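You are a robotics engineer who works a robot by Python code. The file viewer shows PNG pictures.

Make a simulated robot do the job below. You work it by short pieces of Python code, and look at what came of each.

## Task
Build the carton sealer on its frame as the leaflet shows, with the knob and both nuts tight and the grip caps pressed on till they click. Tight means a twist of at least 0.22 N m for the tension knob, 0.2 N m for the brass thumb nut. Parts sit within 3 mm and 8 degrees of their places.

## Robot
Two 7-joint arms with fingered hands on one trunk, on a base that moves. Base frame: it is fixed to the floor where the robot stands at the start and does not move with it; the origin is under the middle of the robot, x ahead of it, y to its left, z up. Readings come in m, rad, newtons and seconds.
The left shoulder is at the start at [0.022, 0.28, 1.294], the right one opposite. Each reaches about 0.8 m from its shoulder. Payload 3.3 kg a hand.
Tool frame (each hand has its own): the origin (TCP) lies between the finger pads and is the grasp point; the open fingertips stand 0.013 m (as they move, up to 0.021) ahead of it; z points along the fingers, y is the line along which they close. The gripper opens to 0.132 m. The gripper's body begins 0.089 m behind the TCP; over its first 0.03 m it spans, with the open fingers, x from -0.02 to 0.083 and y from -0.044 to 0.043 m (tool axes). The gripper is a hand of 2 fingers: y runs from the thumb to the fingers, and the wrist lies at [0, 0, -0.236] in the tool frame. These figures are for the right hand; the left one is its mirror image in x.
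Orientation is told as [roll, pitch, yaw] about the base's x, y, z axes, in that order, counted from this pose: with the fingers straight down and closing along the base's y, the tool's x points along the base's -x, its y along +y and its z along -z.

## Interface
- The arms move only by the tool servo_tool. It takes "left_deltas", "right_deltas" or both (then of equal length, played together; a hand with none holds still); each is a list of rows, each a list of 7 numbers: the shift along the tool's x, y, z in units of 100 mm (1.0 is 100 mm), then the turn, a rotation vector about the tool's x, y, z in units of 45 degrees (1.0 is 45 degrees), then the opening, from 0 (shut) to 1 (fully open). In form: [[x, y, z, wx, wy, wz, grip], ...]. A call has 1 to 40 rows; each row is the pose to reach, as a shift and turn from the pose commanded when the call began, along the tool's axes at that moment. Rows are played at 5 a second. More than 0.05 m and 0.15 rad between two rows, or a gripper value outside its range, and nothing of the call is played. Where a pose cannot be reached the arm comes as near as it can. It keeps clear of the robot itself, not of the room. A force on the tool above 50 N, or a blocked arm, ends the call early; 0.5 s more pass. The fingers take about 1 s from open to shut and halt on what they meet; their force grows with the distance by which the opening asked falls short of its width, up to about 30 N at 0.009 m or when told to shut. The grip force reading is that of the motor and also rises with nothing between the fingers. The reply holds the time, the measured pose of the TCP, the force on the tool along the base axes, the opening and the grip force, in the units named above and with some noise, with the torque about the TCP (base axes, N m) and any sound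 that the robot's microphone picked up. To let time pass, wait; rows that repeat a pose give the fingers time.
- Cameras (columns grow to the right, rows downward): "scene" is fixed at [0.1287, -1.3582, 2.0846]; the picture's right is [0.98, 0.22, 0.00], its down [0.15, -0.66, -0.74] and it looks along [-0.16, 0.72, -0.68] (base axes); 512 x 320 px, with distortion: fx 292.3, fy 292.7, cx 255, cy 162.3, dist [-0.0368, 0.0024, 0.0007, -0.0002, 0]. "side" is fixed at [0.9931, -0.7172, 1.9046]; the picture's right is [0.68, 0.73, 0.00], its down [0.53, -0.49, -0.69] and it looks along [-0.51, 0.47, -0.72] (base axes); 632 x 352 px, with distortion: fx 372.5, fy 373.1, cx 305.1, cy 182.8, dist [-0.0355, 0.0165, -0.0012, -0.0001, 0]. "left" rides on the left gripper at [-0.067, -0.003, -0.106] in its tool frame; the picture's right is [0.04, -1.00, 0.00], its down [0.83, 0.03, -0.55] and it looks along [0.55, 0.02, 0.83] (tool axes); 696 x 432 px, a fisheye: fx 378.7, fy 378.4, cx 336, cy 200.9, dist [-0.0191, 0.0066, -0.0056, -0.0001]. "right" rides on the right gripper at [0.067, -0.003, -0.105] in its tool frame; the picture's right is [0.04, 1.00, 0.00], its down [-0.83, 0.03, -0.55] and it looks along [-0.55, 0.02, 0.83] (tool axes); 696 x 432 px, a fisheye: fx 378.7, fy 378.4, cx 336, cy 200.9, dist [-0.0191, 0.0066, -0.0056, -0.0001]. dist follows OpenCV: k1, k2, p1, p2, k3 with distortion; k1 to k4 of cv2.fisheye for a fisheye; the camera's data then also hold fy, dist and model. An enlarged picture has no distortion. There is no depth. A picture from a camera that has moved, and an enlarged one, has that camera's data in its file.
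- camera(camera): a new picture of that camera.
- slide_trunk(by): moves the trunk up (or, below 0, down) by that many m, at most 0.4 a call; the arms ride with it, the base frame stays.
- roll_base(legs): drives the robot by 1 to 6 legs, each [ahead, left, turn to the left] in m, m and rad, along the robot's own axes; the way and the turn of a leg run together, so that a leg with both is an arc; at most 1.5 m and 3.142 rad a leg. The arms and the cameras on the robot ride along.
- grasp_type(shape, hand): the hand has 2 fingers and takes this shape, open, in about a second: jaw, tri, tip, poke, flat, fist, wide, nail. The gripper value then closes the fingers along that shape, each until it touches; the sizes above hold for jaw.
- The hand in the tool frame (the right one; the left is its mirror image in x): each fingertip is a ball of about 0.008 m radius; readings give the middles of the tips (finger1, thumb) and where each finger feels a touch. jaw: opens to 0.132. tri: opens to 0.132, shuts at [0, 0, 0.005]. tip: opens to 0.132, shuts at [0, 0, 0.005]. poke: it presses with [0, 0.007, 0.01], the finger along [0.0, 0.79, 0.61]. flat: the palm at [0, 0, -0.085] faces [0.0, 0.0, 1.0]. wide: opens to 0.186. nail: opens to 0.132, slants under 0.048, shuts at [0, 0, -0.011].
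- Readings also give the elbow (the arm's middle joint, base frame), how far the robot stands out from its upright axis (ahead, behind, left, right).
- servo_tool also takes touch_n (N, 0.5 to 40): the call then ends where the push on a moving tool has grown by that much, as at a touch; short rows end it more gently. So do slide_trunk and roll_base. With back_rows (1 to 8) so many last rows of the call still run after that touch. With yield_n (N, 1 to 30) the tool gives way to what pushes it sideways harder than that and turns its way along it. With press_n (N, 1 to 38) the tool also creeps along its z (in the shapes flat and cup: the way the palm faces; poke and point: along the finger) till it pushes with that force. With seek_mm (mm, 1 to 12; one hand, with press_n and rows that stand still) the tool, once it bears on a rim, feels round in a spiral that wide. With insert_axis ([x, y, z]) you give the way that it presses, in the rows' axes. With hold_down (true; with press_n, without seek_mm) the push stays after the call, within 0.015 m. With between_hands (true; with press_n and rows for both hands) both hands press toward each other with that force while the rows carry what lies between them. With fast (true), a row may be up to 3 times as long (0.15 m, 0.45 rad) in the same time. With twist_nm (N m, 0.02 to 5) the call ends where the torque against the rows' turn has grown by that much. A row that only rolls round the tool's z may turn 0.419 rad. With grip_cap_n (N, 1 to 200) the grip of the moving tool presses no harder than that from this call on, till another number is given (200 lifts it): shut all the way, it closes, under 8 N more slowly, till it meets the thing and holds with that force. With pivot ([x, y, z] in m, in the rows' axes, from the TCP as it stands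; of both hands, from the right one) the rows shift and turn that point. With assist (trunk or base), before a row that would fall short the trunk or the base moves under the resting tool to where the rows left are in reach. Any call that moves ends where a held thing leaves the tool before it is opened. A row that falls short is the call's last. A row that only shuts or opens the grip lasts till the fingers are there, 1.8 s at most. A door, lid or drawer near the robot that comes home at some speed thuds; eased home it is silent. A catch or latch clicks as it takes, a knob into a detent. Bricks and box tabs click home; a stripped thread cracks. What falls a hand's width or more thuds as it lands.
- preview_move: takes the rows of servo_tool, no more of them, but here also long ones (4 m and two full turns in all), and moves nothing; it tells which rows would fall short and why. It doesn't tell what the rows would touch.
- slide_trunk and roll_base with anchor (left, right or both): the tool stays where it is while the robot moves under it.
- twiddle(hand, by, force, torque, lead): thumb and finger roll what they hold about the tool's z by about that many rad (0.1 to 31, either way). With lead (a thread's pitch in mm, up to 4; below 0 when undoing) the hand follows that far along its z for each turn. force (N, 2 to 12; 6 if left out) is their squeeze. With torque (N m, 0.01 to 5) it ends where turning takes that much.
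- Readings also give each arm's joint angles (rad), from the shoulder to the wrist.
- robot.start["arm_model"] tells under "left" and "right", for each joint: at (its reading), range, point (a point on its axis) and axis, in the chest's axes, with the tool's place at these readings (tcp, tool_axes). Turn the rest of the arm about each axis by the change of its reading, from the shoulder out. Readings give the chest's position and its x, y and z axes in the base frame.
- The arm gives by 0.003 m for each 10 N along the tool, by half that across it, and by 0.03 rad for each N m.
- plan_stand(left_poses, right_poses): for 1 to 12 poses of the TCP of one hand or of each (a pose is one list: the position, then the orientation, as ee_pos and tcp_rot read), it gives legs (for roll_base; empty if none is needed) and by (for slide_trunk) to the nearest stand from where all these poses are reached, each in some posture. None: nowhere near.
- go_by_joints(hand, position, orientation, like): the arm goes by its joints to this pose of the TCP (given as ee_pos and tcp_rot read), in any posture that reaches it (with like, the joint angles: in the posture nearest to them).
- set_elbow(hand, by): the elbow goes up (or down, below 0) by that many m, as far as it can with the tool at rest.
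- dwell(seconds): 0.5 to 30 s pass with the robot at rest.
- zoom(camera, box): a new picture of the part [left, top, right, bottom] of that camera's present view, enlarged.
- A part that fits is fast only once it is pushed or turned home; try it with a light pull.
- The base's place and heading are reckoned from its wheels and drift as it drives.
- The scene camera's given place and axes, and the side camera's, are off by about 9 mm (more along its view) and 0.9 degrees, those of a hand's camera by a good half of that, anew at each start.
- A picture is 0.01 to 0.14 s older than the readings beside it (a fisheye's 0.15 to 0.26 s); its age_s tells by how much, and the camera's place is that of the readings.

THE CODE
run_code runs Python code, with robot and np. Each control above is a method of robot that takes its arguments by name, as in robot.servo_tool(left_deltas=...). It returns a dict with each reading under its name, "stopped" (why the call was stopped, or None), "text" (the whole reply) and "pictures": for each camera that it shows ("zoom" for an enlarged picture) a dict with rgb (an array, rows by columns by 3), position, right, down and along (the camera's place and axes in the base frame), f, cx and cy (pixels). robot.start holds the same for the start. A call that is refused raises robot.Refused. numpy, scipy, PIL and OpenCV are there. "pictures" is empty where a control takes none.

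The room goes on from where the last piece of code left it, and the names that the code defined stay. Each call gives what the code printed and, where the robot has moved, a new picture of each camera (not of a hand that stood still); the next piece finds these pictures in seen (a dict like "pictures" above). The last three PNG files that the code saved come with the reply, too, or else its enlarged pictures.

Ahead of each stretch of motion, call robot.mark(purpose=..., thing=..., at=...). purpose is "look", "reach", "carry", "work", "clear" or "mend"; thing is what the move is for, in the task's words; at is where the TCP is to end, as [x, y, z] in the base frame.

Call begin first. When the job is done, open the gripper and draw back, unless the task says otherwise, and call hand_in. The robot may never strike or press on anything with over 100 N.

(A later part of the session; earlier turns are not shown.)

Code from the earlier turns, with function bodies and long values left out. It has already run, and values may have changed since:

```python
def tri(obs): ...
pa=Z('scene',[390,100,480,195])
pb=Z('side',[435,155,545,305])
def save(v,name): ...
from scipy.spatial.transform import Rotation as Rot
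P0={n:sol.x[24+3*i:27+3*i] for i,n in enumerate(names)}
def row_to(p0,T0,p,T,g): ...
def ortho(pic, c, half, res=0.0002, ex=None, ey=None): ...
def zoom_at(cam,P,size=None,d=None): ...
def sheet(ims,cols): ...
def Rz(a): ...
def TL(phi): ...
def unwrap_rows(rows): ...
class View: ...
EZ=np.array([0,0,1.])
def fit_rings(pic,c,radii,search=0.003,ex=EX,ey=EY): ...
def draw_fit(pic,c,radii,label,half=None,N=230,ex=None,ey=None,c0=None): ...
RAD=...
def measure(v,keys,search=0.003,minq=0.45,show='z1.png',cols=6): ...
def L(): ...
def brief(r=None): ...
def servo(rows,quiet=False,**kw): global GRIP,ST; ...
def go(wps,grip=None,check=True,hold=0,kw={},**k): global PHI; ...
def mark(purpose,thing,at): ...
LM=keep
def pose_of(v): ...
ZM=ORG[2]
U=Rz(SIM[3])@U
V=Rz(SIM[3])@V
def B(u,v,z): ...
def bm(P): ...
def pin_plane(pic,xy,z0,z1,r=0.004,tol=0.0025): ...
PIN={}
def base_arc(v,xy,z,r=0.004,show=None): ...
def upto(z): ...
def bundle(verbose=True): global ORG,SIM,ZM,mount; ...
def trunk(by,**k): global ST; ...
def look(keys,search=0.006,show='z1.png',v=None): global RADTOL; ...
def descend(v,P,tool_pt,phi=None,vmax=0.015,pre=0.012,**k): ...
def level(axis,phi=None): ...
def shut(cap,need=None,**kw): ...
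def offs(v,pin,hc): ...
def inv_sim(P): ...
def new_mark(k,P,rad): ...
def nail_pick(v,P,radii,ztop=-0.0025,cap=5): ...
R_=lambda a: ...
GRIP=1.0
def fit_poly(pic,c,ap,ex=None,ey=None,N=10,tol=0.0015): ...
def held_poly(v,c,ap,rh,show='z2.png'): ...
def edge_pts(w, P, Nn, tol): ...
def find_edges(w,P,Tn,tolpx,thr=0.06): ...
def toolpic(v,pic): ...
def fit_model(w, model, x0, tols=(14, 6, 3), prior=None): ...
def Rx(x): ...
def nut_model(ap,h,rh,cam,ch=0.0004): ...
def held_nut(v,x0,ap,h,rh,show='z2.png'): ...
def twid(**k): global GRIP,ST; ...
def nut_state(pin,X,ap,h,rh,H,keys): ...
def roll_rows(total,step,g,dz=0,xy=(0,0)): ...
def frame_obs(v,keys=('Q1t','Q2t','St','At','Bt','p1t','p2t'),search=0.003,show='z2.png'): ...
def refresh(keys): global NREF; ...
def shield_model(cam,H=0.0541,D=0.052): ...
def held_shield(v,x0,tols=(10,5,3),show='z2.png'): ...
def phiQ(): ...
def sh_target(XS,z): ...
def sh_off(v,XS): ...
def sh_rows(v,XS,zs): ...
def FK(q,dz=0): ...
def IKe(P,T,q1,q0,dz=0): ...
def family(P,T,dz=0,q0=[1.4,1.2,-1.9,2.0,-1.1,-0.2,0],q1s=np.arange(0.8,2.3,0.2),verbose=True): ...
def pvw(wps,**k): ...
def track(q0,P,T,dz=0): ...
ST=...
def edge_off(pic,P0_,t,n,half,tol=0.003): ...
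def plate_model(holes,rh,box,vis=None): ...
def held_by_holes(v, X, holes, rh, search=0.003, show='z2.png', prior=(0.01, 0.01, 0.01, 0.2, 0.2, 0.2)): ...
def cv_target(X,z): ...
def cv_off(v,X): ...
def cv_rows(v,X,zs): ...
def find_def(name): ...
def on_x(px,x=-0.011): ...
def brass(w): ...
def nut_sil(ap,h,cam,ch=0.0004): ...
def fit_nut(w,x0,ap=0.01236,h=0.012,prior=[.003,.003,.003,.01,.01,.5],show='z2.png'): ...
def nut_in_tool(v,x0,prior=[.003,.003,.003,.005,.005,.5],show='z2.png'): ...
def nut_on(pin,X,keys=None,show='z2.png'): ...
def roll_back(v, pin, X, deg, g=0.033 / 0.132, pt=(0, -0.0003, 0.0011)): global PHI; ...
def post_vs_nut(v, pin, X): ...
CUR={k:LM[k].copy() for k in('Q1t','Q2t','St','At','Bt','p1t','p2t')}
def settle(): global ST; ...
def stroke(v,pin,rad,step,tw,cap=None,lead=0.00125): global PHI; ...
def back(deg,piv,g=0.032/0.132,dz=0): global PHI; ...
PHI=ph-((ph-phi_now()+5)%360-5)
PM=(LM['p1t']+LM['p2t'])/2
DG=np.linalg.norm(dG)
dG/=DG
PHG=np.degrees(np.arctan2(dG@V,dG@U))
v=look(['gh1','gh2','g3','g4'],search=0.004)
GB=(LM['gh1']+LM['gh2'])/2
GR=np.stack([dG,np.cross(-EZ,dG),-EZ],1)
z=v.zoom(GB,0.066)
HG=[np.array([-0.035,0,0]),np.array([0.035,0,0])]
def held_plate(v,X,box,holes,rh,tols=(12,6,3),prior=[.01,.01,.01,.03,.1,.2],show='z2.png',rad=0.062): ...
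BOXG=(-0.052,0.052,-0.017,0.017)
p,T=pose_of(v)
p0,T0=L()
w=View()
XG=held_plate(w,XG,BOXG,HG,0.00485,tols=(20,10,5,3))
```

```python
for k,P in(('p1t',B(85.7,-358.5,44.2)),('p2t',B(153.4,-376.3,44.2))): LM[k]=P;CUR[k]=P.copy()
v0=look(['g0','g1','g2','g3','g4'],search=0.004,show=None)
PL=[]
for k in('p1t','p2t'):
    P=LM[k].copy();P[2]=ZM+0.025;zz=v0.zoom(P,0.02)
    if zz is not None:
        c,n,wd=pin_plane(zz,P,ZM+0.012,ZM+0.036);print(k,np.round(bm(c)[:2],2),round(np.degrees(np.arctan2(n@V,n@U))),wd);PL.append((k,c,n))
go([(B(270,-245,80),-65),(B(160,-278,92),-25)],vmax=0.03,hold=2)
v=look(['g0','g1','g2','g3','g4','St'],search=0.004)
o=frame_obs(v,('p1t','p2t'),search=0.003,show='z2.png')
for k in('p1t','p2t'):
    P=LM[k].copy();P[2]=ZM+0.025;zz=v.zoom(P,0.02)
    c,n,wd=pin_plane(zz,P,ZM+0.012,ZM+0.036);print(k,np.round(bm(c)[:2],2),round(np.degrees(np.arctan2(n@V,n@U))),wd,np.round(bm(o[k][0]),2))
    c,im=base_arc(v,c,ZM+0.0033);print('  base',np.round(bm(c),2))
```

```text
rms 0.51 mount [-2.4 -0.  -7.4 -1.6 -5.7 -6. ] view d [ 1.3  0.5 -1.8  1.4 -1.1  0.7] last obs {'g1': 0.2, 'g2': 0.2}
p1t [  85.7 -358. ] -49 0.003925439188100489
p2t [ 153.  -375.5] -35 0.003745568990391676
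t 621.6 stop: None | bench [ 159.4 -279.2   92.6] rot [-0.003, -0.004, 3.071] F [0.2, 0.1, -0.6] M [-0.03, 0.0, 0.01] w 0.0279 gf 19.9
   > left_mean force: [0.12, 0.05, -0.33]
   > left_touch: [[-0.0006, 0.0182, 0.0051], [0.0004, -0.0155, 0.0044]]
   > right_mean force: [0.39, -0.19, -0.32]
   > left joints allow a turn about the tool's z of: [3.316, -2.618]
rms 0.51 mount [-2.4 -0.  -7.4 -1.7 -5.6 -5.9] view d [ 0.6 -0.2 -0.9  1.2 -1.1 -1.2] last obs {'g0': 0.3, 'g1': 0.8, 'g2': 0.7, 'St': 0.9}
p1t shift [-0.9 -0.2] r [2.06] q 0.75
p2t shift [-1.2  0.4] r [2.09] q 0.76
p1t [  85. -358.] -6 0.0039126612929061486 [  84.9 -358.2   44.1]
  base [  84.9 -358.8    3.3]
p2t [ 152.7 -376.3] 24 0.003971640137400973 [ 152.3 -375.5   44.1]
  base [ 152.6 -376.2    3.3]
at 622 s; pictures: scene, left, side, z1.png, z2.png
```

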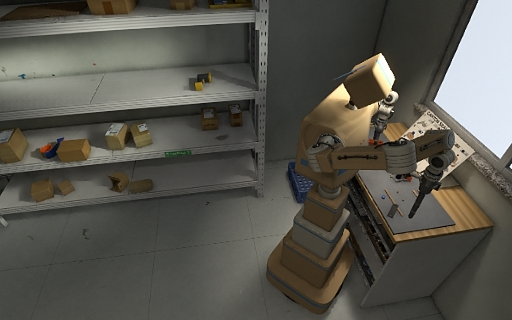

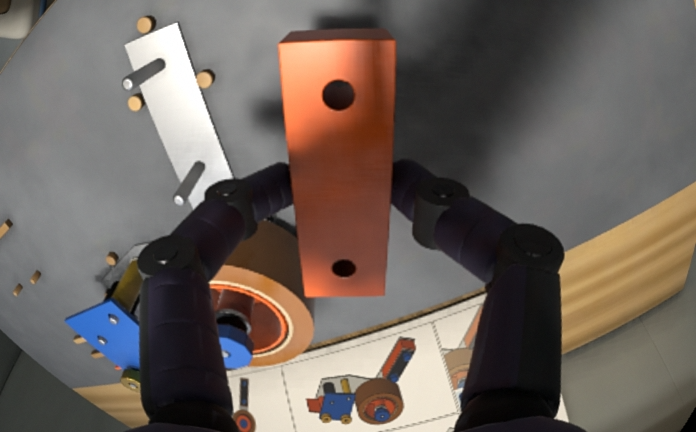

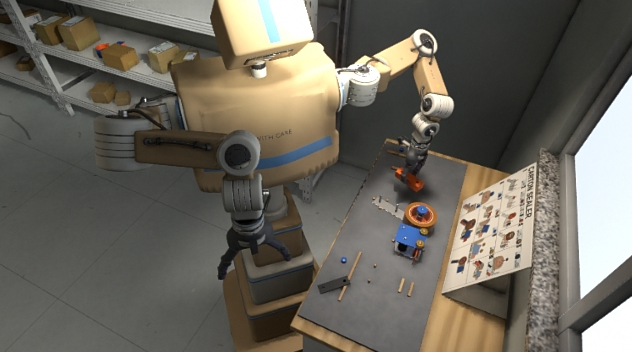

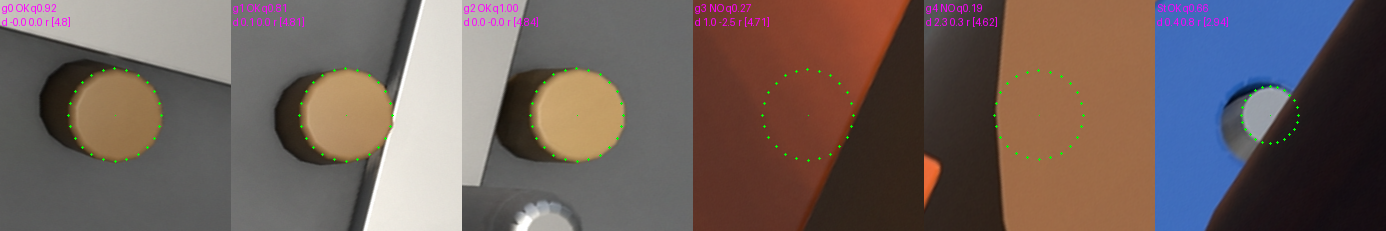

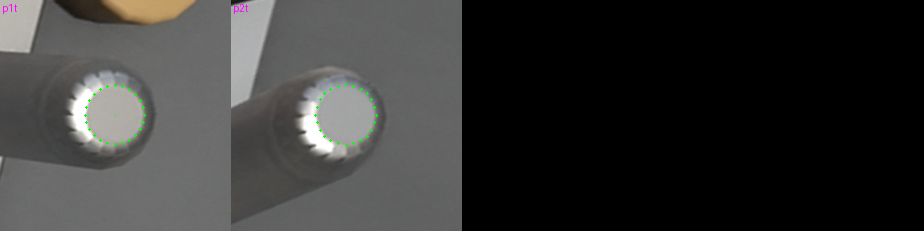

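```python
v.obs.pop('St',None)
FL=['Q1t','Q2t','St','At','Bt']
refresh(FL)
for k in FL: LM[k]=LM[k]-U*0.00075-V*0.0001;P0[k]=inv_sim(LM[k])
measure(v,['Q2t','At','Bt'],0.001,minq=0.62,show=None);bundle()
PIN['p1']=B(84.9,-358.6,43.3);PIN['p2']=B(152.6,-376.2,43.3)
for k in('p1','p2'): new_mark(k+'t',PIN[k],[0.00205])
measure(v,['p1t','p2t'],0.001,minq=0.62,show=None);bundle()
print([np.round(bm(LM[k]),2) for k in('p1t','p2t')])
def phiP():
    d=LM['p2t']-LM['p1t'];return np.degrees(np.arctan2(d@V,d@U))
def pl_target(X,z,H):
    R=Rx(X);T1=TL(phiP())@R.T;mid=X[:3]+R@[0,0,H];P=(LM['p1t']+LM['p2t'])/2;P[2]=ZM+z/1000
    return P-T1@mid,T1
def pl_off(v,X,H):
    p,T=pose_of(v);R=Rx(X)
    o=[offs(v,LM[k],X[:3]+R@[dx,0,H]) for k,dx in(('p1t',-0.035),('p2t',0.035))];ax=T@R[:,2]
    print('off',np.round(o[0],2),np.round(o[1],2),'tilt deg',np.round(np.degrees([ax@U,ax@V]),2));return np.array(o)
def pl_rows(v,X,zs,H):
    p,T=pose_of(v);return [row_to(p,T,*pl_target(X,z,H),GRIP) for z in zs]
XG=held_plate(v,XG,BOXG,HG,0.00485,show=None);HGB=0.0253
tg,T1=pl_target(XG,43.3+7,HGB);print(phiP(),bm(tg))
go([(tg+EZ*0.014+V*0.01,phiP()),(tg+EZ*0.006,phiP()),(tg,phiP())],Tfun=lambda f:TL(f)@Rx(XG).T,base=pose_of(v),vmax=0.025,smooth=0.012,hold=2)
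KH=['g0','g1','g2','g5','g7']+FL
v=look(KH,search=0.004)
XG=held_plate(v,XG,BOXG,HG,0.00485);pl_off(v,XG,HGB)
```

```text
rms 0.51 mount [-2.4 -0.  -7.3 -1.7 -5.6 -6. ] view d [ 0.8 -0.1 -1.1  0.8 -0.5 -1.5] last obs {'g0': 0.3, 'g1': 0.6, 'g2': 0.7, 'Q2t': 0.8}
rms 0.51 mount [-2.4 -0.  -7.3 -1.7 -5.6 -6. ] view d [ 0.8 -0.1 -1.1  0.8 -0.6 -1.5] last obs {'g0': 0.3, 'g1': 0.6, 'g2': 0.7, 'Q2t': 0.8, 'p1t': 0.0, 'p2t': 0.0}
[array([  84.9, -358.6,   43.4]), array([ 152.6, -376.2,   43.2])]
plate [-1.22  0.82 -2.48] [0.48 0.5  0.33] q 1.00
-14.504172249508558 [ 120.1 -366.9   73.1]
t 623.5 stop: None | bench [ 118.4 -364.2   73.2] rot [0.006, -0.004, -3.029] F [-0.1, -0.5, -0.2] M [-0.02, 0.03, 0.02] w 0.0279 gf 20.3
   > left_mean force: [0.65, 0.08, -0.9]
   > left_touch: [[-0.0005, 0.0182, 0.0053], [0.0002, -0.0161, 0.0041]]
   > right_mean force: [0.44, 0.21, 0.27]
   > left joints allow a turn about the tool's z of: [4.014, -1.92]
rms 0.51 mount [-2.4 -0.  -7.3 -1.6 -5.6 -5.9] view d [-0.  -0.5  0.1 -0.1  0.  -0.4] last obs {'Q1t': 0.1, 'St': 0.0}
plate [-1.15  0.83 -2.47] [0.8  0.47 0.28] q 0.91
off [-2.99  1.55  7.12] [-2.93  1.57  7.45] tilt deg [0.18 0.13]
at 624 s; pictures: scene, left, side, z1.png, z2.png
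```

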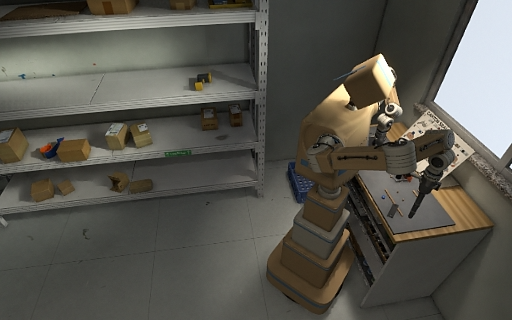

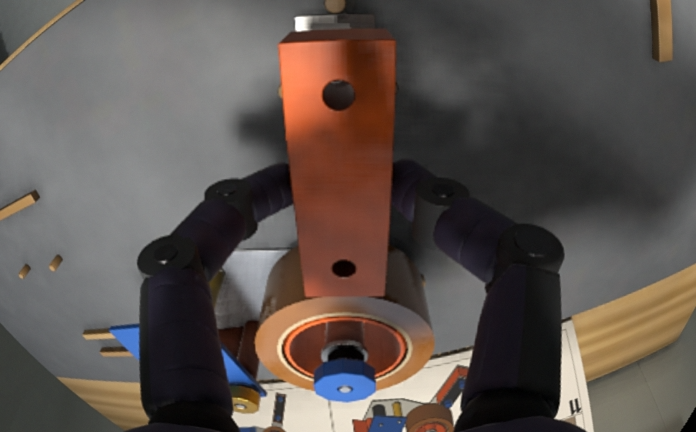

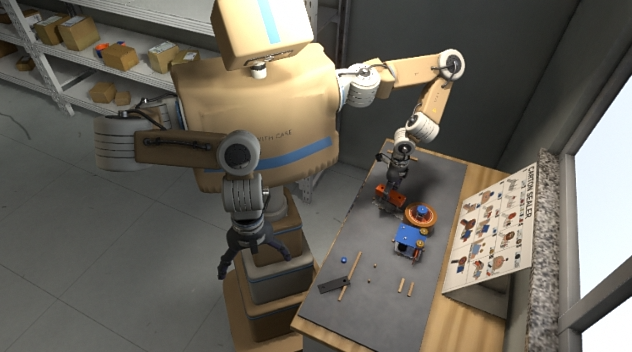

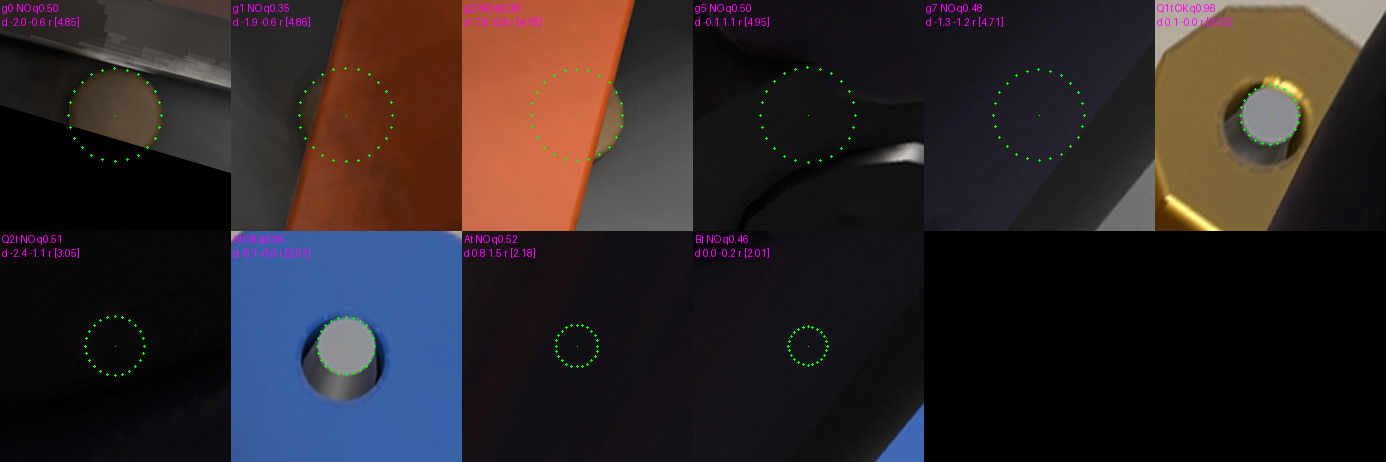

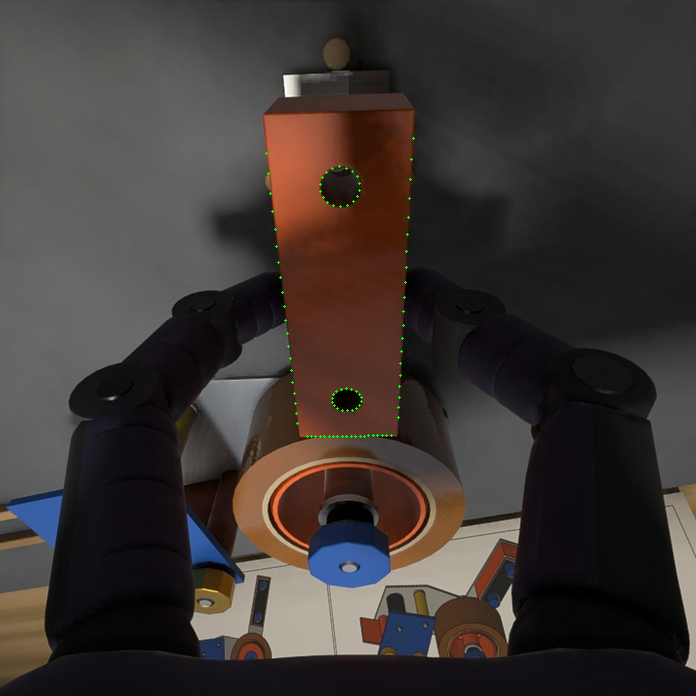

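```python
def add_partial(v,keys,search=0.003,minq=0.3):
    ims=[]
    for k in keys:
        z=v.zoom(LM[k],RAD[k][0]+search+0.002)
        if z is None: continue
        c,r,q=fit_rings(z,LM[k],RAD[k],search);ok=q>minq and abs(r[0]-RAD[k][0]-0.0001)<0.0002
        ims.append(draw_fit(z,c,r,'%s %s q%.2f r%.2f'%(k,ok,q,r[0]*1000)))
        if ok: v.add(k,c)
    save(sheet(ims,4),'z1.png');bundle()
add_partial(v,['g0'])
pl_off(v,XG,HGB)
save(sheet([draw_fit(v.zoom(LM[k],0.01),LM[k],[0.00485],k) for k in('g0','g1','g2')],3),'z2.png')
```

```text
rms 0.51 mount [-2.4 -0.  -7.3 -1.7 -5.6 -5.9] view d [ 1.5  0.4 -0.5  1.1 -0.5 -2.6] last obs {'Q1t': 0.5, 'St': 0.2, 'g0': 0.7}
off [-1.08  1.94  6.55] [-1.08  1.81  6.94] tilt deg [0.23 0.18]
at 624 s; pictures: z1.png, z2.png
```

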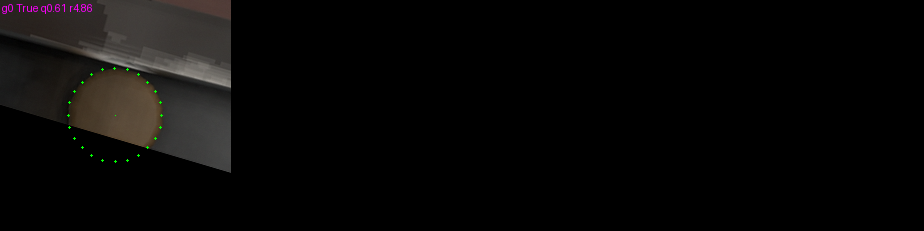

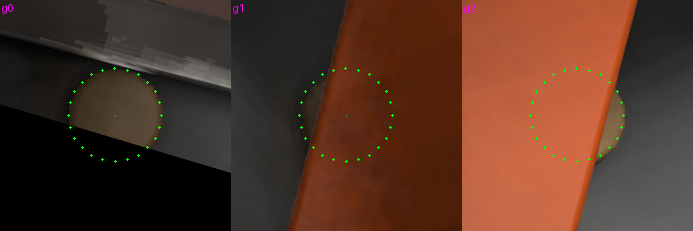

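```python
servo(pl_rows(v,XG,[48.5,46.5,45,43.5,42,40,36,31,26,21,16,11,7,4.5,3,2.2],HGB),touch_n=4)
settle()
v=look(KH+['p1t','p2t'],search=0.004)
XG2=held_plate(v,XG,BOXG,HG,0.00485);pl_off(v,XG2,HGB)
```

```text
t 627.0 stop: None | bench [ 118.9 -367.6   25.2] rot [0.015, -0.013, -3.03] F [-0.4, -0.1, 2.7] M [0.02, 0.0, 0.02] w 0.028 gf 19.8
   > left_touch: [[-0.0006, 0.018, 0.0054], [-0.0012, -0.016, 0.0042]]
   > left joints allow a turn about the tool's z of: [3.84, -2.094]
F [-0.4, -0.2, 1.3] M [0.04, -0.04, 0.02]
rms 0.51 mount [-2.4  0.  -7.3 -1.6 -5.6 -5.9] view d [ 0.7  0.3 -0.7  0.6  0.5  1.3] last obs {'g0': 0.2, 'g1': 0.3, 'g2': 0.3, 'g7': 0.4}
plate [-1.52  0.42 -2.61] [0.5  1.23 0.12] q 0.79
off [  0.2   -1.18 -40.47] [  0.29  -0.91 -39.81] tilt deg [ 0.28 -0.51]
at 628 s; pictures: scene, left, side, z1.png, z2.png
```

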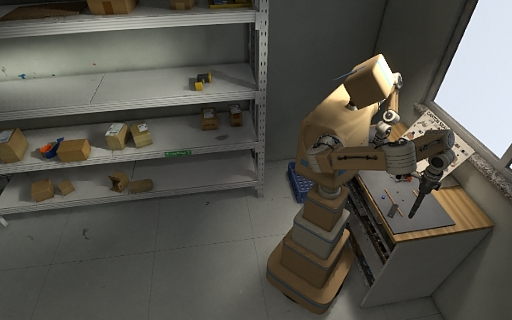

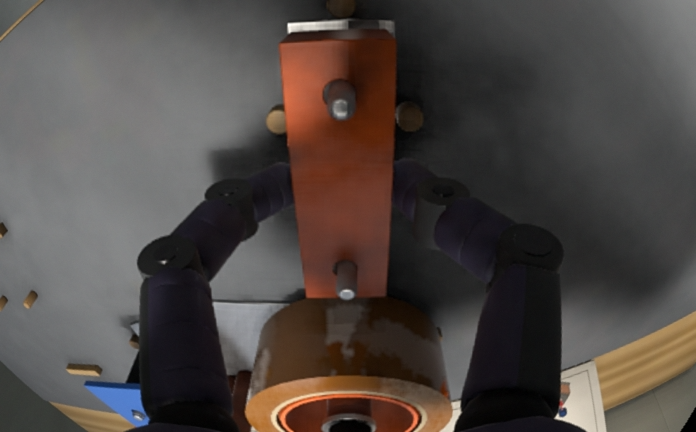

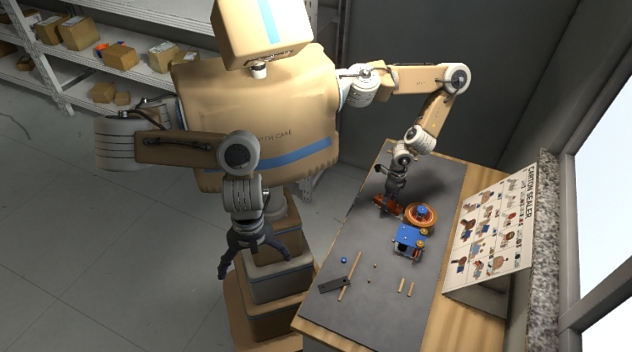

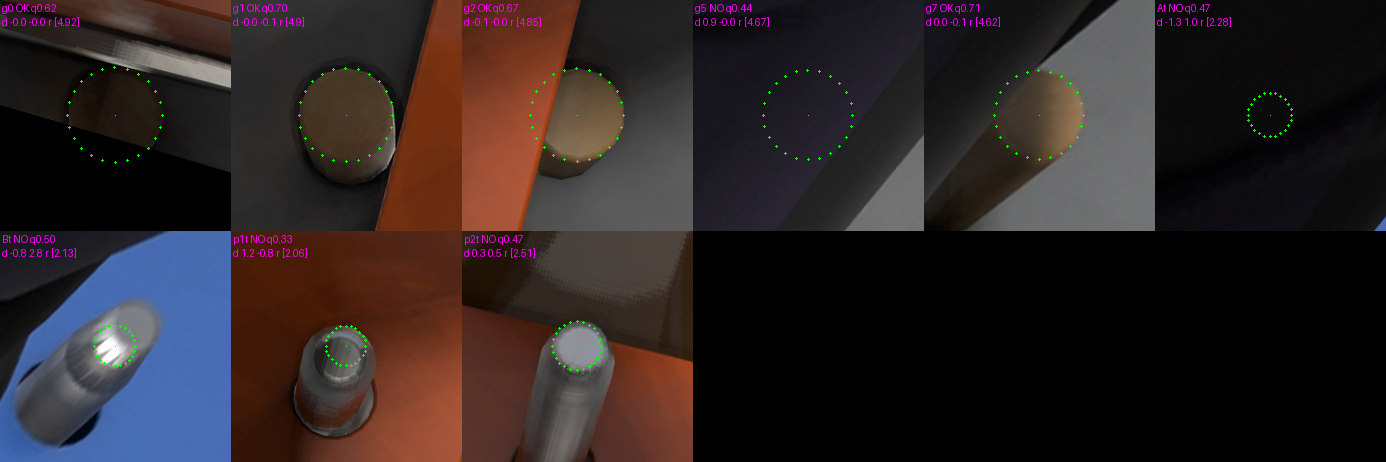

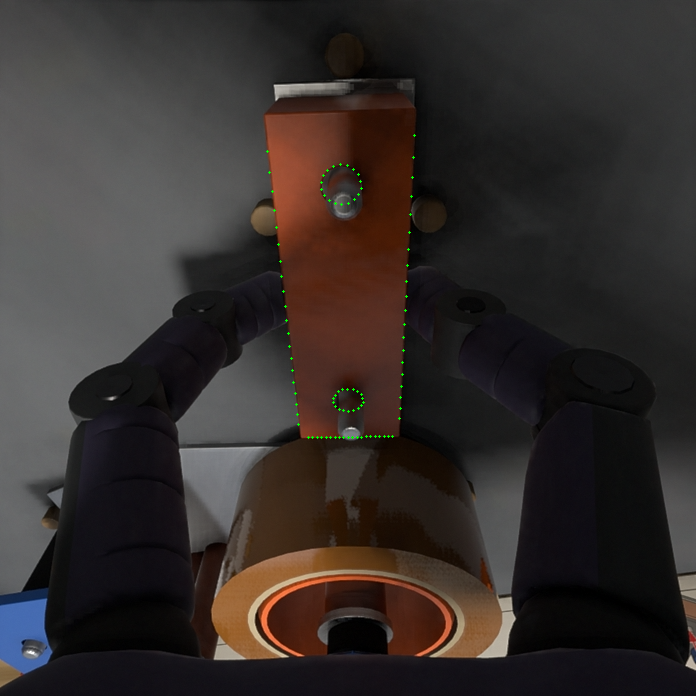

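```python
print(bm(np.array(ST['right_ee_pos'])))
mark('clear','grip block',upto(66))
p0,T0=L();g=0.042/0.132
servo([[0,0,0,0,0,0,g]]+[row_to(p0,T0,p0+EZ*d,T0,g) for d in(0.005,0.02,0.038)],quiet=True)
BP=(LM['bp1']+LM['bp2'])/2;dB=LM['bp2']-LM['bp1'];PHB=np.degrees(np.arctan2(dB@V,dB@U));TB=np.arctan2(dB[2],np.hypot(dB[0],dB[1]));print(PHB,np.degrees(TB))
Ry=lambda a:Rot.from_rotvec([0,a,0]).as_matrix()
print(np.round((TL(PHB)@Ry(TB))[:,0],3),np.round(dB/np.linalg.norm(dB),3))
mark('reach','black plate',BP+EZ*0.003)
go([(B(112,-420,78),-8),(B(80,-660,72),32),(BP+EZ*0.03,PHB)],Tfun=lambda f:TL(f)@Ry(TB),grip=0.037/0.132,hold=2)
v=look(['bp1','bp2'],search=0.004)
p,T=pose_of(v);BOXB=(-0.05,0.05,-0.015,0.015)
XB=held_plate(v,list(T.T@(BP-p))+[0,0,0],BOXB,HG,0.0048);print(np.round(bm(p+T@XB[:3]),2),np.round(T@Rx(XB),3))
```

```text
[ -55.6 -956.8  332.5]
43.95076379967039 5.152187936730757
[0.427 0.9   0.09 ] [0.427 0.9   0.09 ]
NOT MOVED 14 left hand would fall short: row 3 (row 3: joint 3, 4 at its end (1 is at the shoulder); short by 0.036 m and 0.105 rad; another posture of the arm reaches the last pose; with assist the robot looks for a place from which the rows are in reach)
Traceback (most recent call last):
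  File "code170", line 9, in <module>
    go([(B(112,-420,78),-8),(B(80,-660,72),32),(BP+EZ*0.03,PHB)],Tfun=lambda f:TL(f)@Ry(TB),grip=0.037/0.132,hold=2)
    ~~^^^^^^^^^^^^^^^^^^^^^^^^^^^^^^^^^^^^^^^^^^^^^^^^^^^^^^^^^^^^^^^^^^^^^^^^^^^^^^^^^^^^^^^^^^^^^^^^^^^^^^^^^^^^^^
  File "code26", line 50, in go
    if 'every row' not in t: print('NOT MOVED',len(rows),t);raise RuntimeError('out of reach')
                                                            ^^^^^^^^^^^^^^^^^^^^^^^^^^^^^^^^^^
RuntimeError: out of reach
at 629 s; pictures: scene, left, side
```

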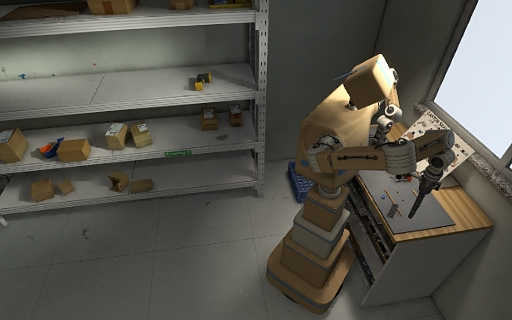

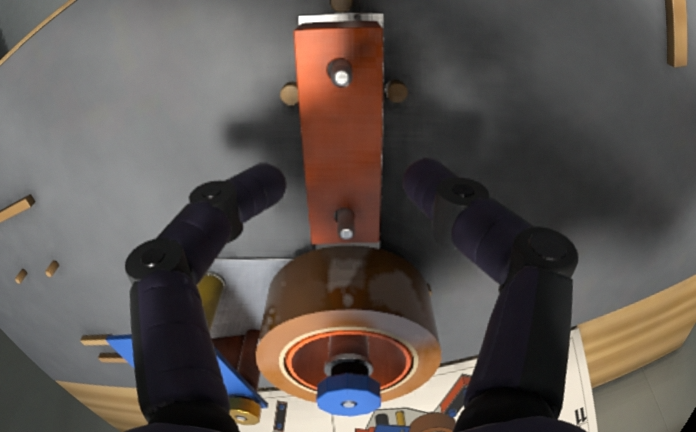

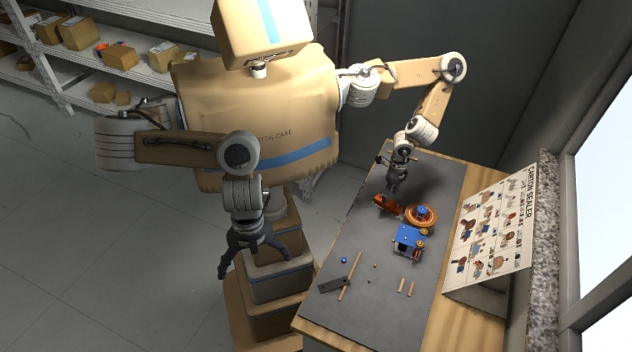

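```python
print(ST['left_joint angles'],ST['chest position'])
def pvd(wps,dz,Tf=TL,step=0.06,label=''):
    p0,T0=L();rows=[];last=PHI;lp=p0;idx=[]
    for P,phi in wps:
        P=np.asarray(P)-[0,0,dz];n=max(1,int(np.ceil(max(abs(phi-last)/40,np.linalg.norm(P-lp)/step))))
        for k in range(1,n+1): rows.append(row_to(p0,T0,lp+(P-lp)*k/n,Tf(last+(phi-last)*k/n),0.3))
        last=phi;lp=P;idx.append(len(rows))
    t=robot.preview_move(left_deltas=unwrap_rows(rows[:40]))['text'].split('\n')[0]
    print(label,dz,idx,t.replace('left hand would fall short','').replace('(1 is at the shoulder)','').split('with assist')[0][:150])
P1=LM['p1t'];P2=LM['p2t'];PM=(P1+P2)/2
for dz in(0,0.03,0.06,0.09):
    pvd([(B(120,-430,70),-8),(B(85,-660,65),32),(BP+EZ*0.03,44),(BP+EZ*0.003,44),(BP+EZ*0.04,44),(B(120,-430,70),-8),(PM+EZ*0.02,-14.5),(PM-EZ*0.008,-14.5)],dz,label='plate')
    pvd([(B(120,-430,70),-8),(LM['capR']+EZ*0.03,0),(LM['capR'],0),(B(100,-450,65),-14),(P2+EZ*0.025,-14),(P2,-14),(P2+EZ*0.025,-14),(LM['capL']+EZ*0.03,-14),(LM['capL'],-14),(B(80,-200,65),-14),(P1+EZ*0.025,-14),(P1,-14)],dz,label='caps',step=0.07)
```

```text
[1.25, 1.7, -2.155, 2.433, -0.84, -0.602, 1.025] [0.3051, -0.2247, 1.3541]
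plate 0 [2, 6, 8, 9, 10, 16, 18, 19] every row is in reach
caps 0 [1, 5, 6, 10, 12, 13, 14, 19, 20, 23, 26, 27] : row 26 (row 26: joint 4 at its end ; short by 0.007 m and 0.0 rad; another posture of the arm reaches the last pose; 
plate 0.03 [2, 6, 8, 9, 10, 16, 18, 19] every row is in reach
caps 0.03 [1, 5, 6, 10, 12, 13, 14, 19, 20, 23, 26, 27] every row is in reach
plate 0.06 [2, 6, 8, 9, 10, 16, 18, 19] every row is in reach
caps 0.06 [2, 6, 7, 11, 13, 14, 15, 20, 21, 24, 27, 28] every row is in reach
plate 0.09 [2, 6, 8, 9, 10, 16, 18, 19] every row is in reach
caps 0.09 [2, 6, 7, 11, 13, 14, 15, 20, 21, 24, 27, 28] every row is in reach
at 629 s; pictures: scene, side
```

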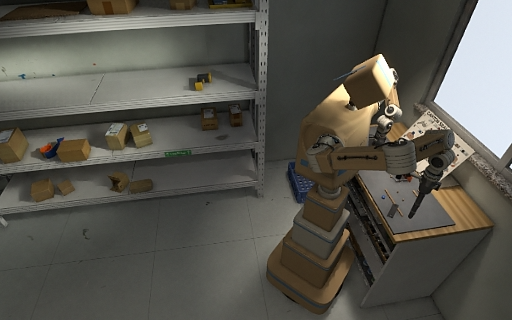

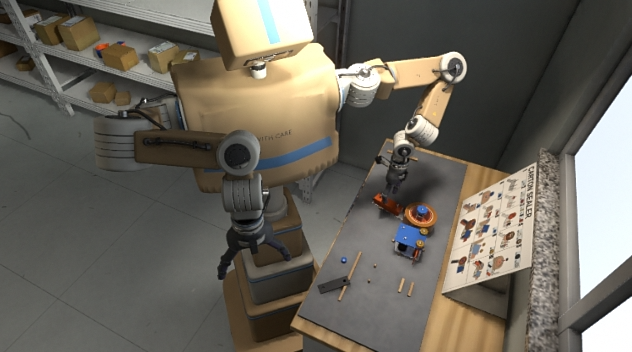

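```python
mark('reach','black plate',BP+EZ*0.003)
trunk(0.05)
go([(B(112,-450,95),-4),(B(80,-670,68),32),(BP+EZ*0.03,PHB)],Tfun=lambda f:TL(f)@Ry(TB),grip=0.037/0.132,hold=2)
v=look(['bp1','bp2'],search=0.004)
p,T=pose_of(v);BOXB=(-0.05,0.05,-0.015,0.015)
XB=held_plate(v,list(T.T@(BP-p))+[0,0,0],BOXB,HG,0.0048);print(np.round(bm(p+T@XB[:3]),2),np.round(T@Rx(XB),3));print(ST['left_joint angles'])
```

```text
t 630.6 stop: None | bench [ 120.6 -368.9  112.1] rot [0.009, -0.007, -3.03] F [-0.1, 0.0, -0.3] M [0.0, -0.01, -0.02] w 0.042 gf 0.1
t 634.3 stop: None | bench [  63.6 -748.    42.4] rot [0.0, 0.084, -2.009] F [0.2, -0.1, 0.2] M [0.01, 0.0, 0.03] w 0.0376 gf 0.0
   > left_mean force: [0.11, -0.09, -0.05]
   > right_mean force: [-0.14, 0.2, -0.02]
   > left joints allow a turn about the tool's z of: [6.283, -0.175]
no landmarks
plate [-3.04  0.54 32.84] [-4.16 -2.02  0.02] q 0.82
[  65.5 -748.3    9.4] [[ 0.425  0.901  0.086]
 [ 0.904 -0.428  0.015]
 [ 0.051  0.071 -0.996]]
[1.194, 0.056, -1.862, 1.342, -1.267, -0.326, 2.875]
at 634 s; pictures: scene, right, left, side, z1.png, z2.png
```

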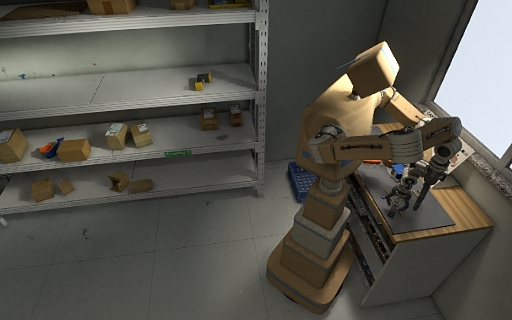

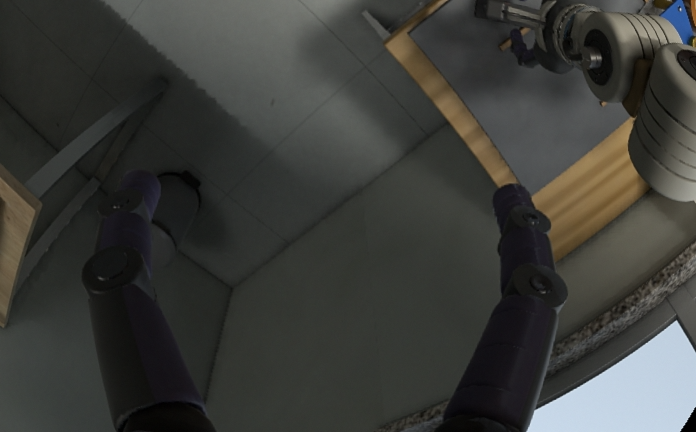

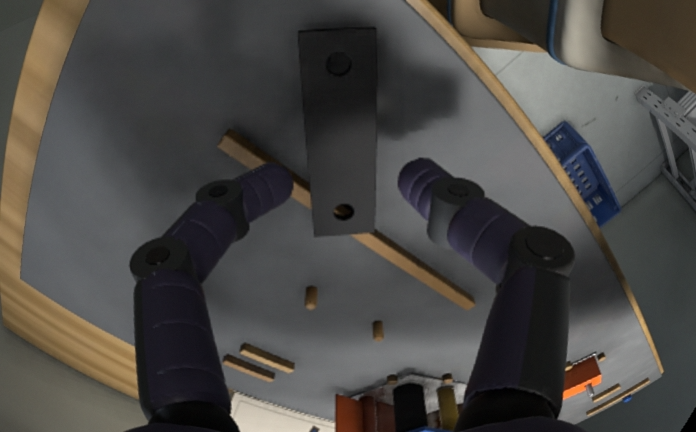

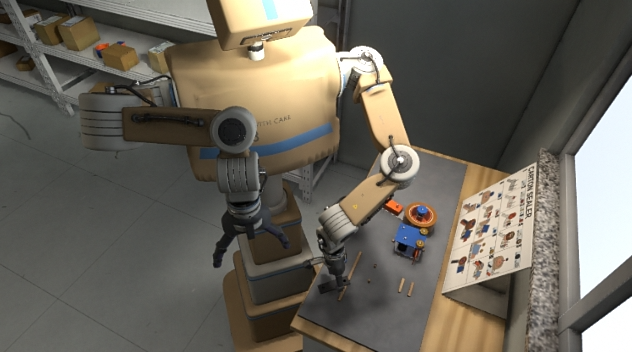

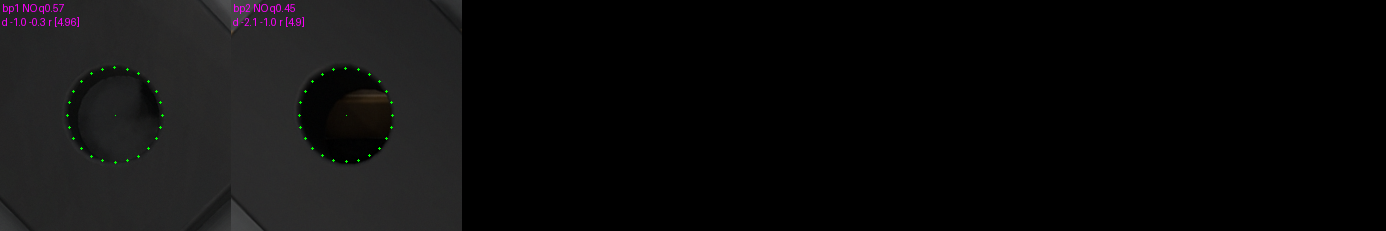

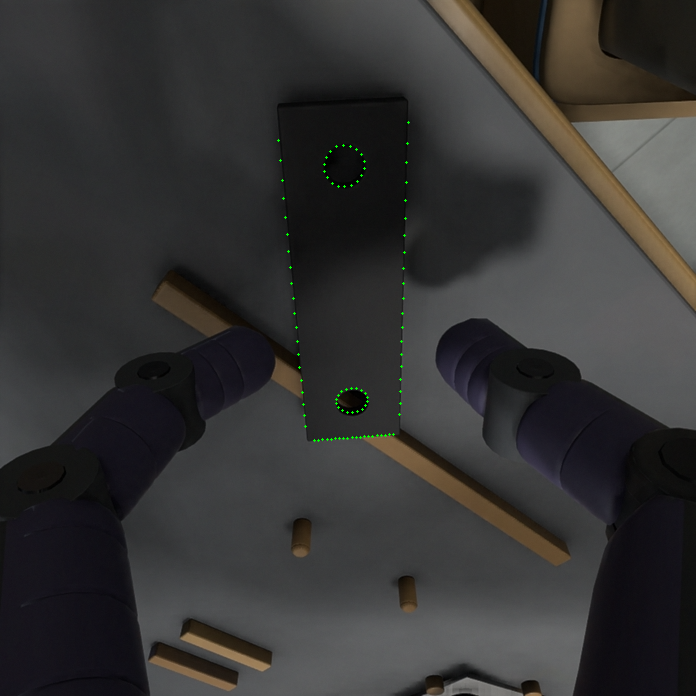

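```python
z=v.zoom(BP,0.062);zz=dict(z);zz['rgb']=np.clip((z['rgb']/255.)**0.6*330,0,255).astype(np.uint8);save(zz,'z1.png')
w=toolpic(v,z)
res_=[]
for L_ in(0.049,0.05,0.051):
  for W_ in(0.0145,0.015,0.0155):
    for rh in(0.0048,0.005):
      x,q_,im=fit_model(w,plate_model(HG,rh,(-L_,L_,-W_,W_)),XB,tols=(8,4,3),prior=[.01,.01,.01,.2,.2,.2]);res_.append((q_,L_,W_,rh,x))
res_.sort(key=lambda a:-a[0])
for r_ in res_[:6]: print(round(r_[0],2),r_[1:4],np.round(bm(p+T@r_[4][:3]),1),np.round(np.degrees((T@Rx(r_[4]))[2,:2]),1))
im=ortho(v.zoom(B(80,-750,8),0.07),B(80,-750,8),0.06,0.0002);save(np.clip((im/255.)**0.6*330,0,255).astype(np.uint8),'z2.png')
for h in(7,8): print(h,edge_off(v.zoom(B(95,-670,h),0.04),B(95,-670,h),V,U,0.025,0.012))
```

```text
0.96 (0.049, 0.015, 0.005) [  65.6 -748.2    9.3] [4.2 3.8]
0.96 (0.049, 0.0145, 0.0048) [  64.3 -749.4   13.2] [1.5 3.9]
0.94 (0.049, 0.015, 0.0048) [  65.5 -748.3    9.6] [3.9 4. ]
0.93 (0.05, 0.0145, 0.0048) [  64.2 -749.5   13.3] [0.6 3.9]
0.92 (0.049, 0.0145, 0.005) [  64.4 -749.3   13. ] [1.8 3.6]
0.85 (0.049, 0.0155, 0.005) [  66.7 -747.2    6. ] [6.6 4.6]
7 [(np.float64(-4.2), 0.205), (np.float64(-0.1), 0.296), (np.float64(0.3), 0.239), (np.float64(7.85), 0.203)]
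8 [(np.float64(-4.8), 0.202), (np.float64(-0.75), 0.303), (np.float64(-0.4), 0.237), (np.float64(-0.25), 0.244), (np.float64(7.15), 0.209)]
at 634 s; pictures: z1.png, z2.png
```

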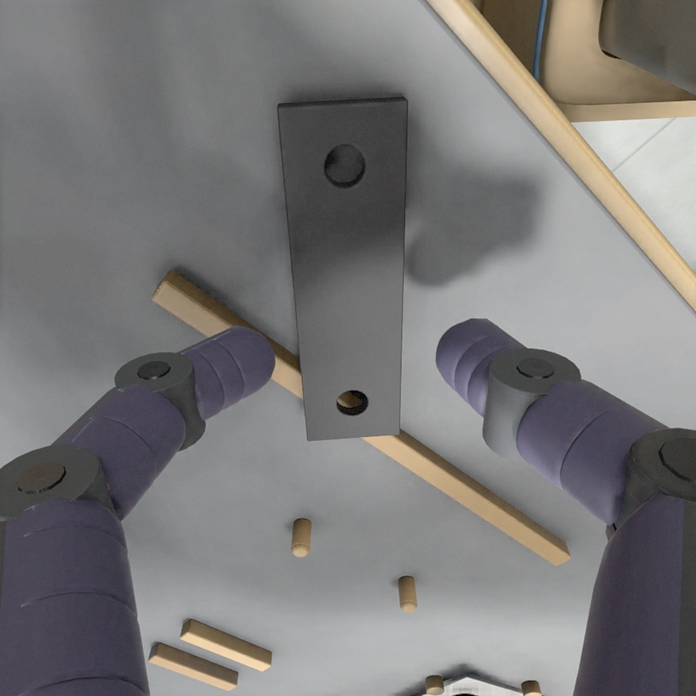

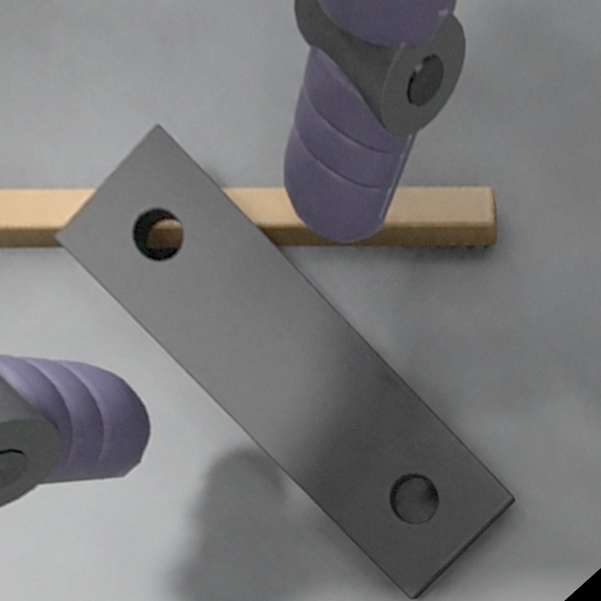

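```python
BOXB=(-0.049,0.049,-0.015,0.015)
XB=held_plate(v,XB,BOXB,HG,0.0049,prior=[.01,.01,.01,.2,.2,.2],show=None);BC=p+T@XB[:3];BR=T@Rx(XB);print(bm(BC))
ST=robot.grasp_type(shape='nail',hand='left');GRIP=1.0;brief()
ax=BR[:,0].copy();ax[2]=0;ax/=np.linalg.norm(ax);PHB=np.degrees(np.arctan2(ax@V,ax@U))
tg=BC-ax*0.006;tg[2]=ZM+0.016
go([(tg,PHB)],grip=0.039/0.132,vmax=0.012,gfrac=(0,0.7),hold=3,base=pose_of(v))
print(ST['left_fingertips'])
v=View();p,T=pose_of(v)
XB=held_plate(v,list(T.T@(BC-p))+list(Rot.from_matrix(T.T@BR).as_rotvec()),BOXB,HG,0.0049,prior=[.01,.01,.002,.02,.02,.2])
save(zoom_at('side',tg+EZ*0.02,70),'z1.png')
```

```text
plate [-2.94  0.57 32.77] [-4.2  -0.89  0.07] q 0.96
[  65.6 -748.2    9.5]
t 635.2 stop: None | bench [  63.5 -748.1   42.5] rot [0.0, 0.084, -2.009] F [0.2, -0.5, -0.2] M [0.02, 0.0, 0.01] w 0.1227 gf 0.1
t 637.4 stop: None | bench [  62.  -752.6   16.4] rot [0.005, 0.003, -2.01] F [0.0, 0.1, -1.1] M [0.02, 0.0, -0.01] w 0.045 gf 0.0
   > left_mean force: [-0.26, -0.26, -0.29]
   > right_mean force: [-0.01, -0.03, -0.27]
   > left joints allow a turn about the tool's z of: [6.109, -0.698]
[[0.0002, 0.0263, -0.011], [-0.0004, -0.0318, -0.0081]]
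plate [ 3.53 -0.77  6.53] [-4.12  3.91  0.29] q 0.99
at 637 s; pictures: scene, left, side, z2.png, z1.png
```

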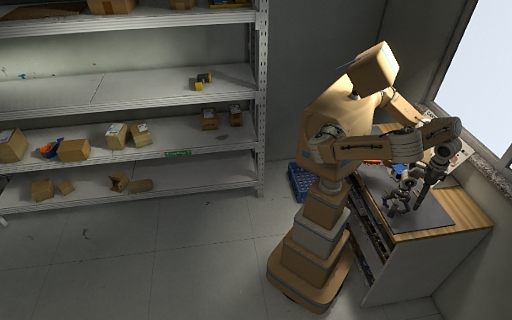

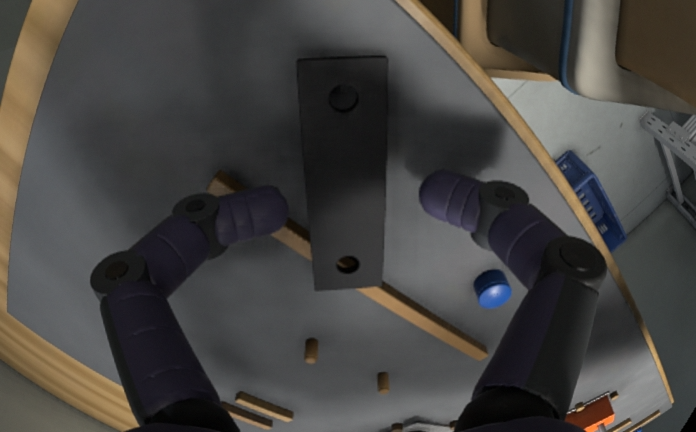

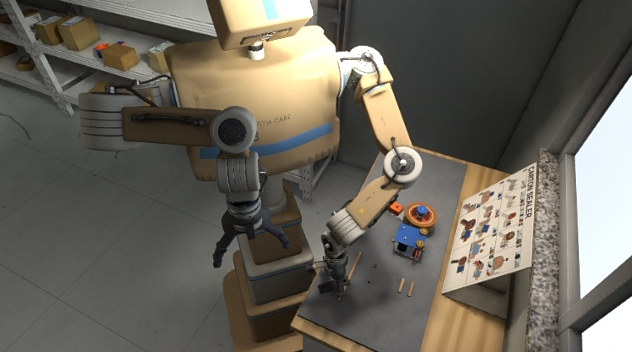

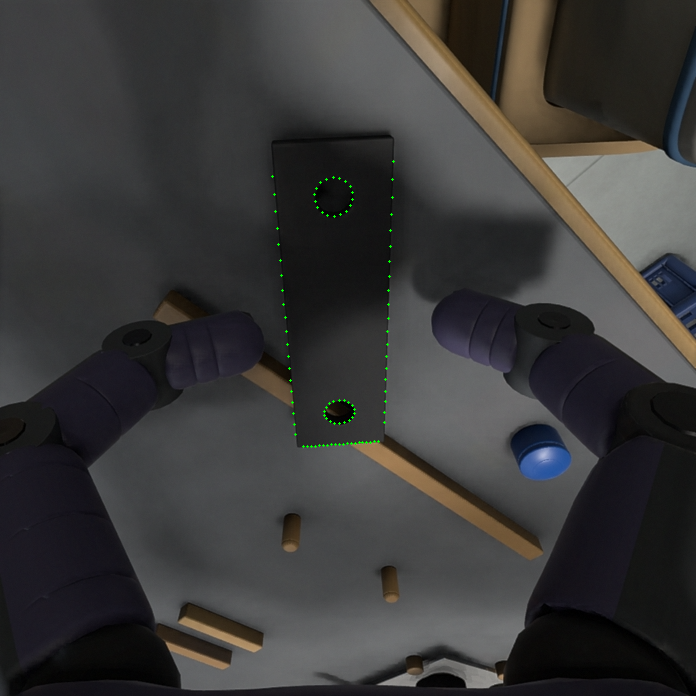

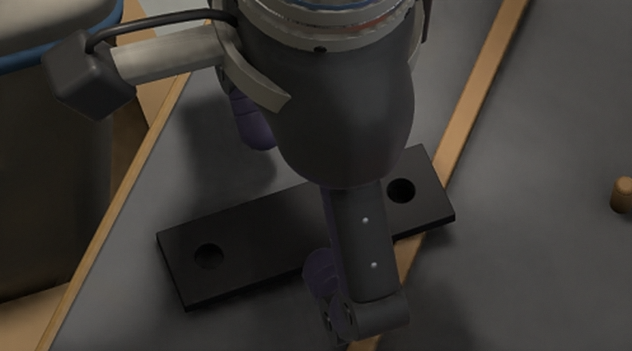

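```python
settle();print(ST['left_fingertips'],ST['left_grip_width'])
v=View();p,T=pose_of(v);cam=toolpic(v,v.cam());save(v.cam(),'z1.png')
XB=held_plate(v,XB,BOXB,HG,0.0049,prior=[.01,.01,.002,.02,.02,.2],show=None)
kn=on_x((197,207));print(kn,on_x((503,194)),on_x((118,271)))
BC=p+T@XB[:3];print(bm(BC),edge_off(v.zoom(B(95,-670,7.4),0.04),B(95,-670,7.4),V,U,0.025,0.012))
for s in(0,-4,-8,-12):
    out=[]
    for dy in(0,-4.5):
        a=np.array([24+3+dy,-11]);b=np.array([kn[1]+dy,kn[2]]);d=[]
        for t in np.linspace(0,1,20):
            y,z_=a+(b-a)*t;P=bm(BC+ax*s/1000+T[:,1]*y/1000);d.append(np.hypot(max(94.6-P[0],P[0]-102.6,0),max(-3-z_-7.4,0)))
        out.append(round(min(d),1))
    print(s,out)
```

```text
F [0.3, 0.4, 1.1] M [0.02, 0.01, 0.0]
[[0.0002, 0.0263, -0.011], [-0.0005, -0.0283, -0.0114]] 0.0392
plate [ 3.51 -0.83  6.49] [-4.05  3.87  0.29] q 0.99
[-11.   44.2 -22.5] [-11.  -48.9 -20.3] [-11.   58.6 -51.2]
[  65.1 -749.3    9.6] [(np.float64(-5.25), 0.253), (np.float64(-0.85), 0.328), (np.float64(-0.55), 0.249), (np.float64(-0.3), 0.268), (np.float64(7.15), 0.22)]
0 [np.float64(7.8), np.float64(10.0)]
-4 [np.float64(9.8), np.float64(12.0)]
-8 [np.float64(11.8), np.float64(14.0)]
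-12 [np.float64(13.8), np.float64(16.0)]
at 638 s; pictures: scene, left, side, z1.png
```

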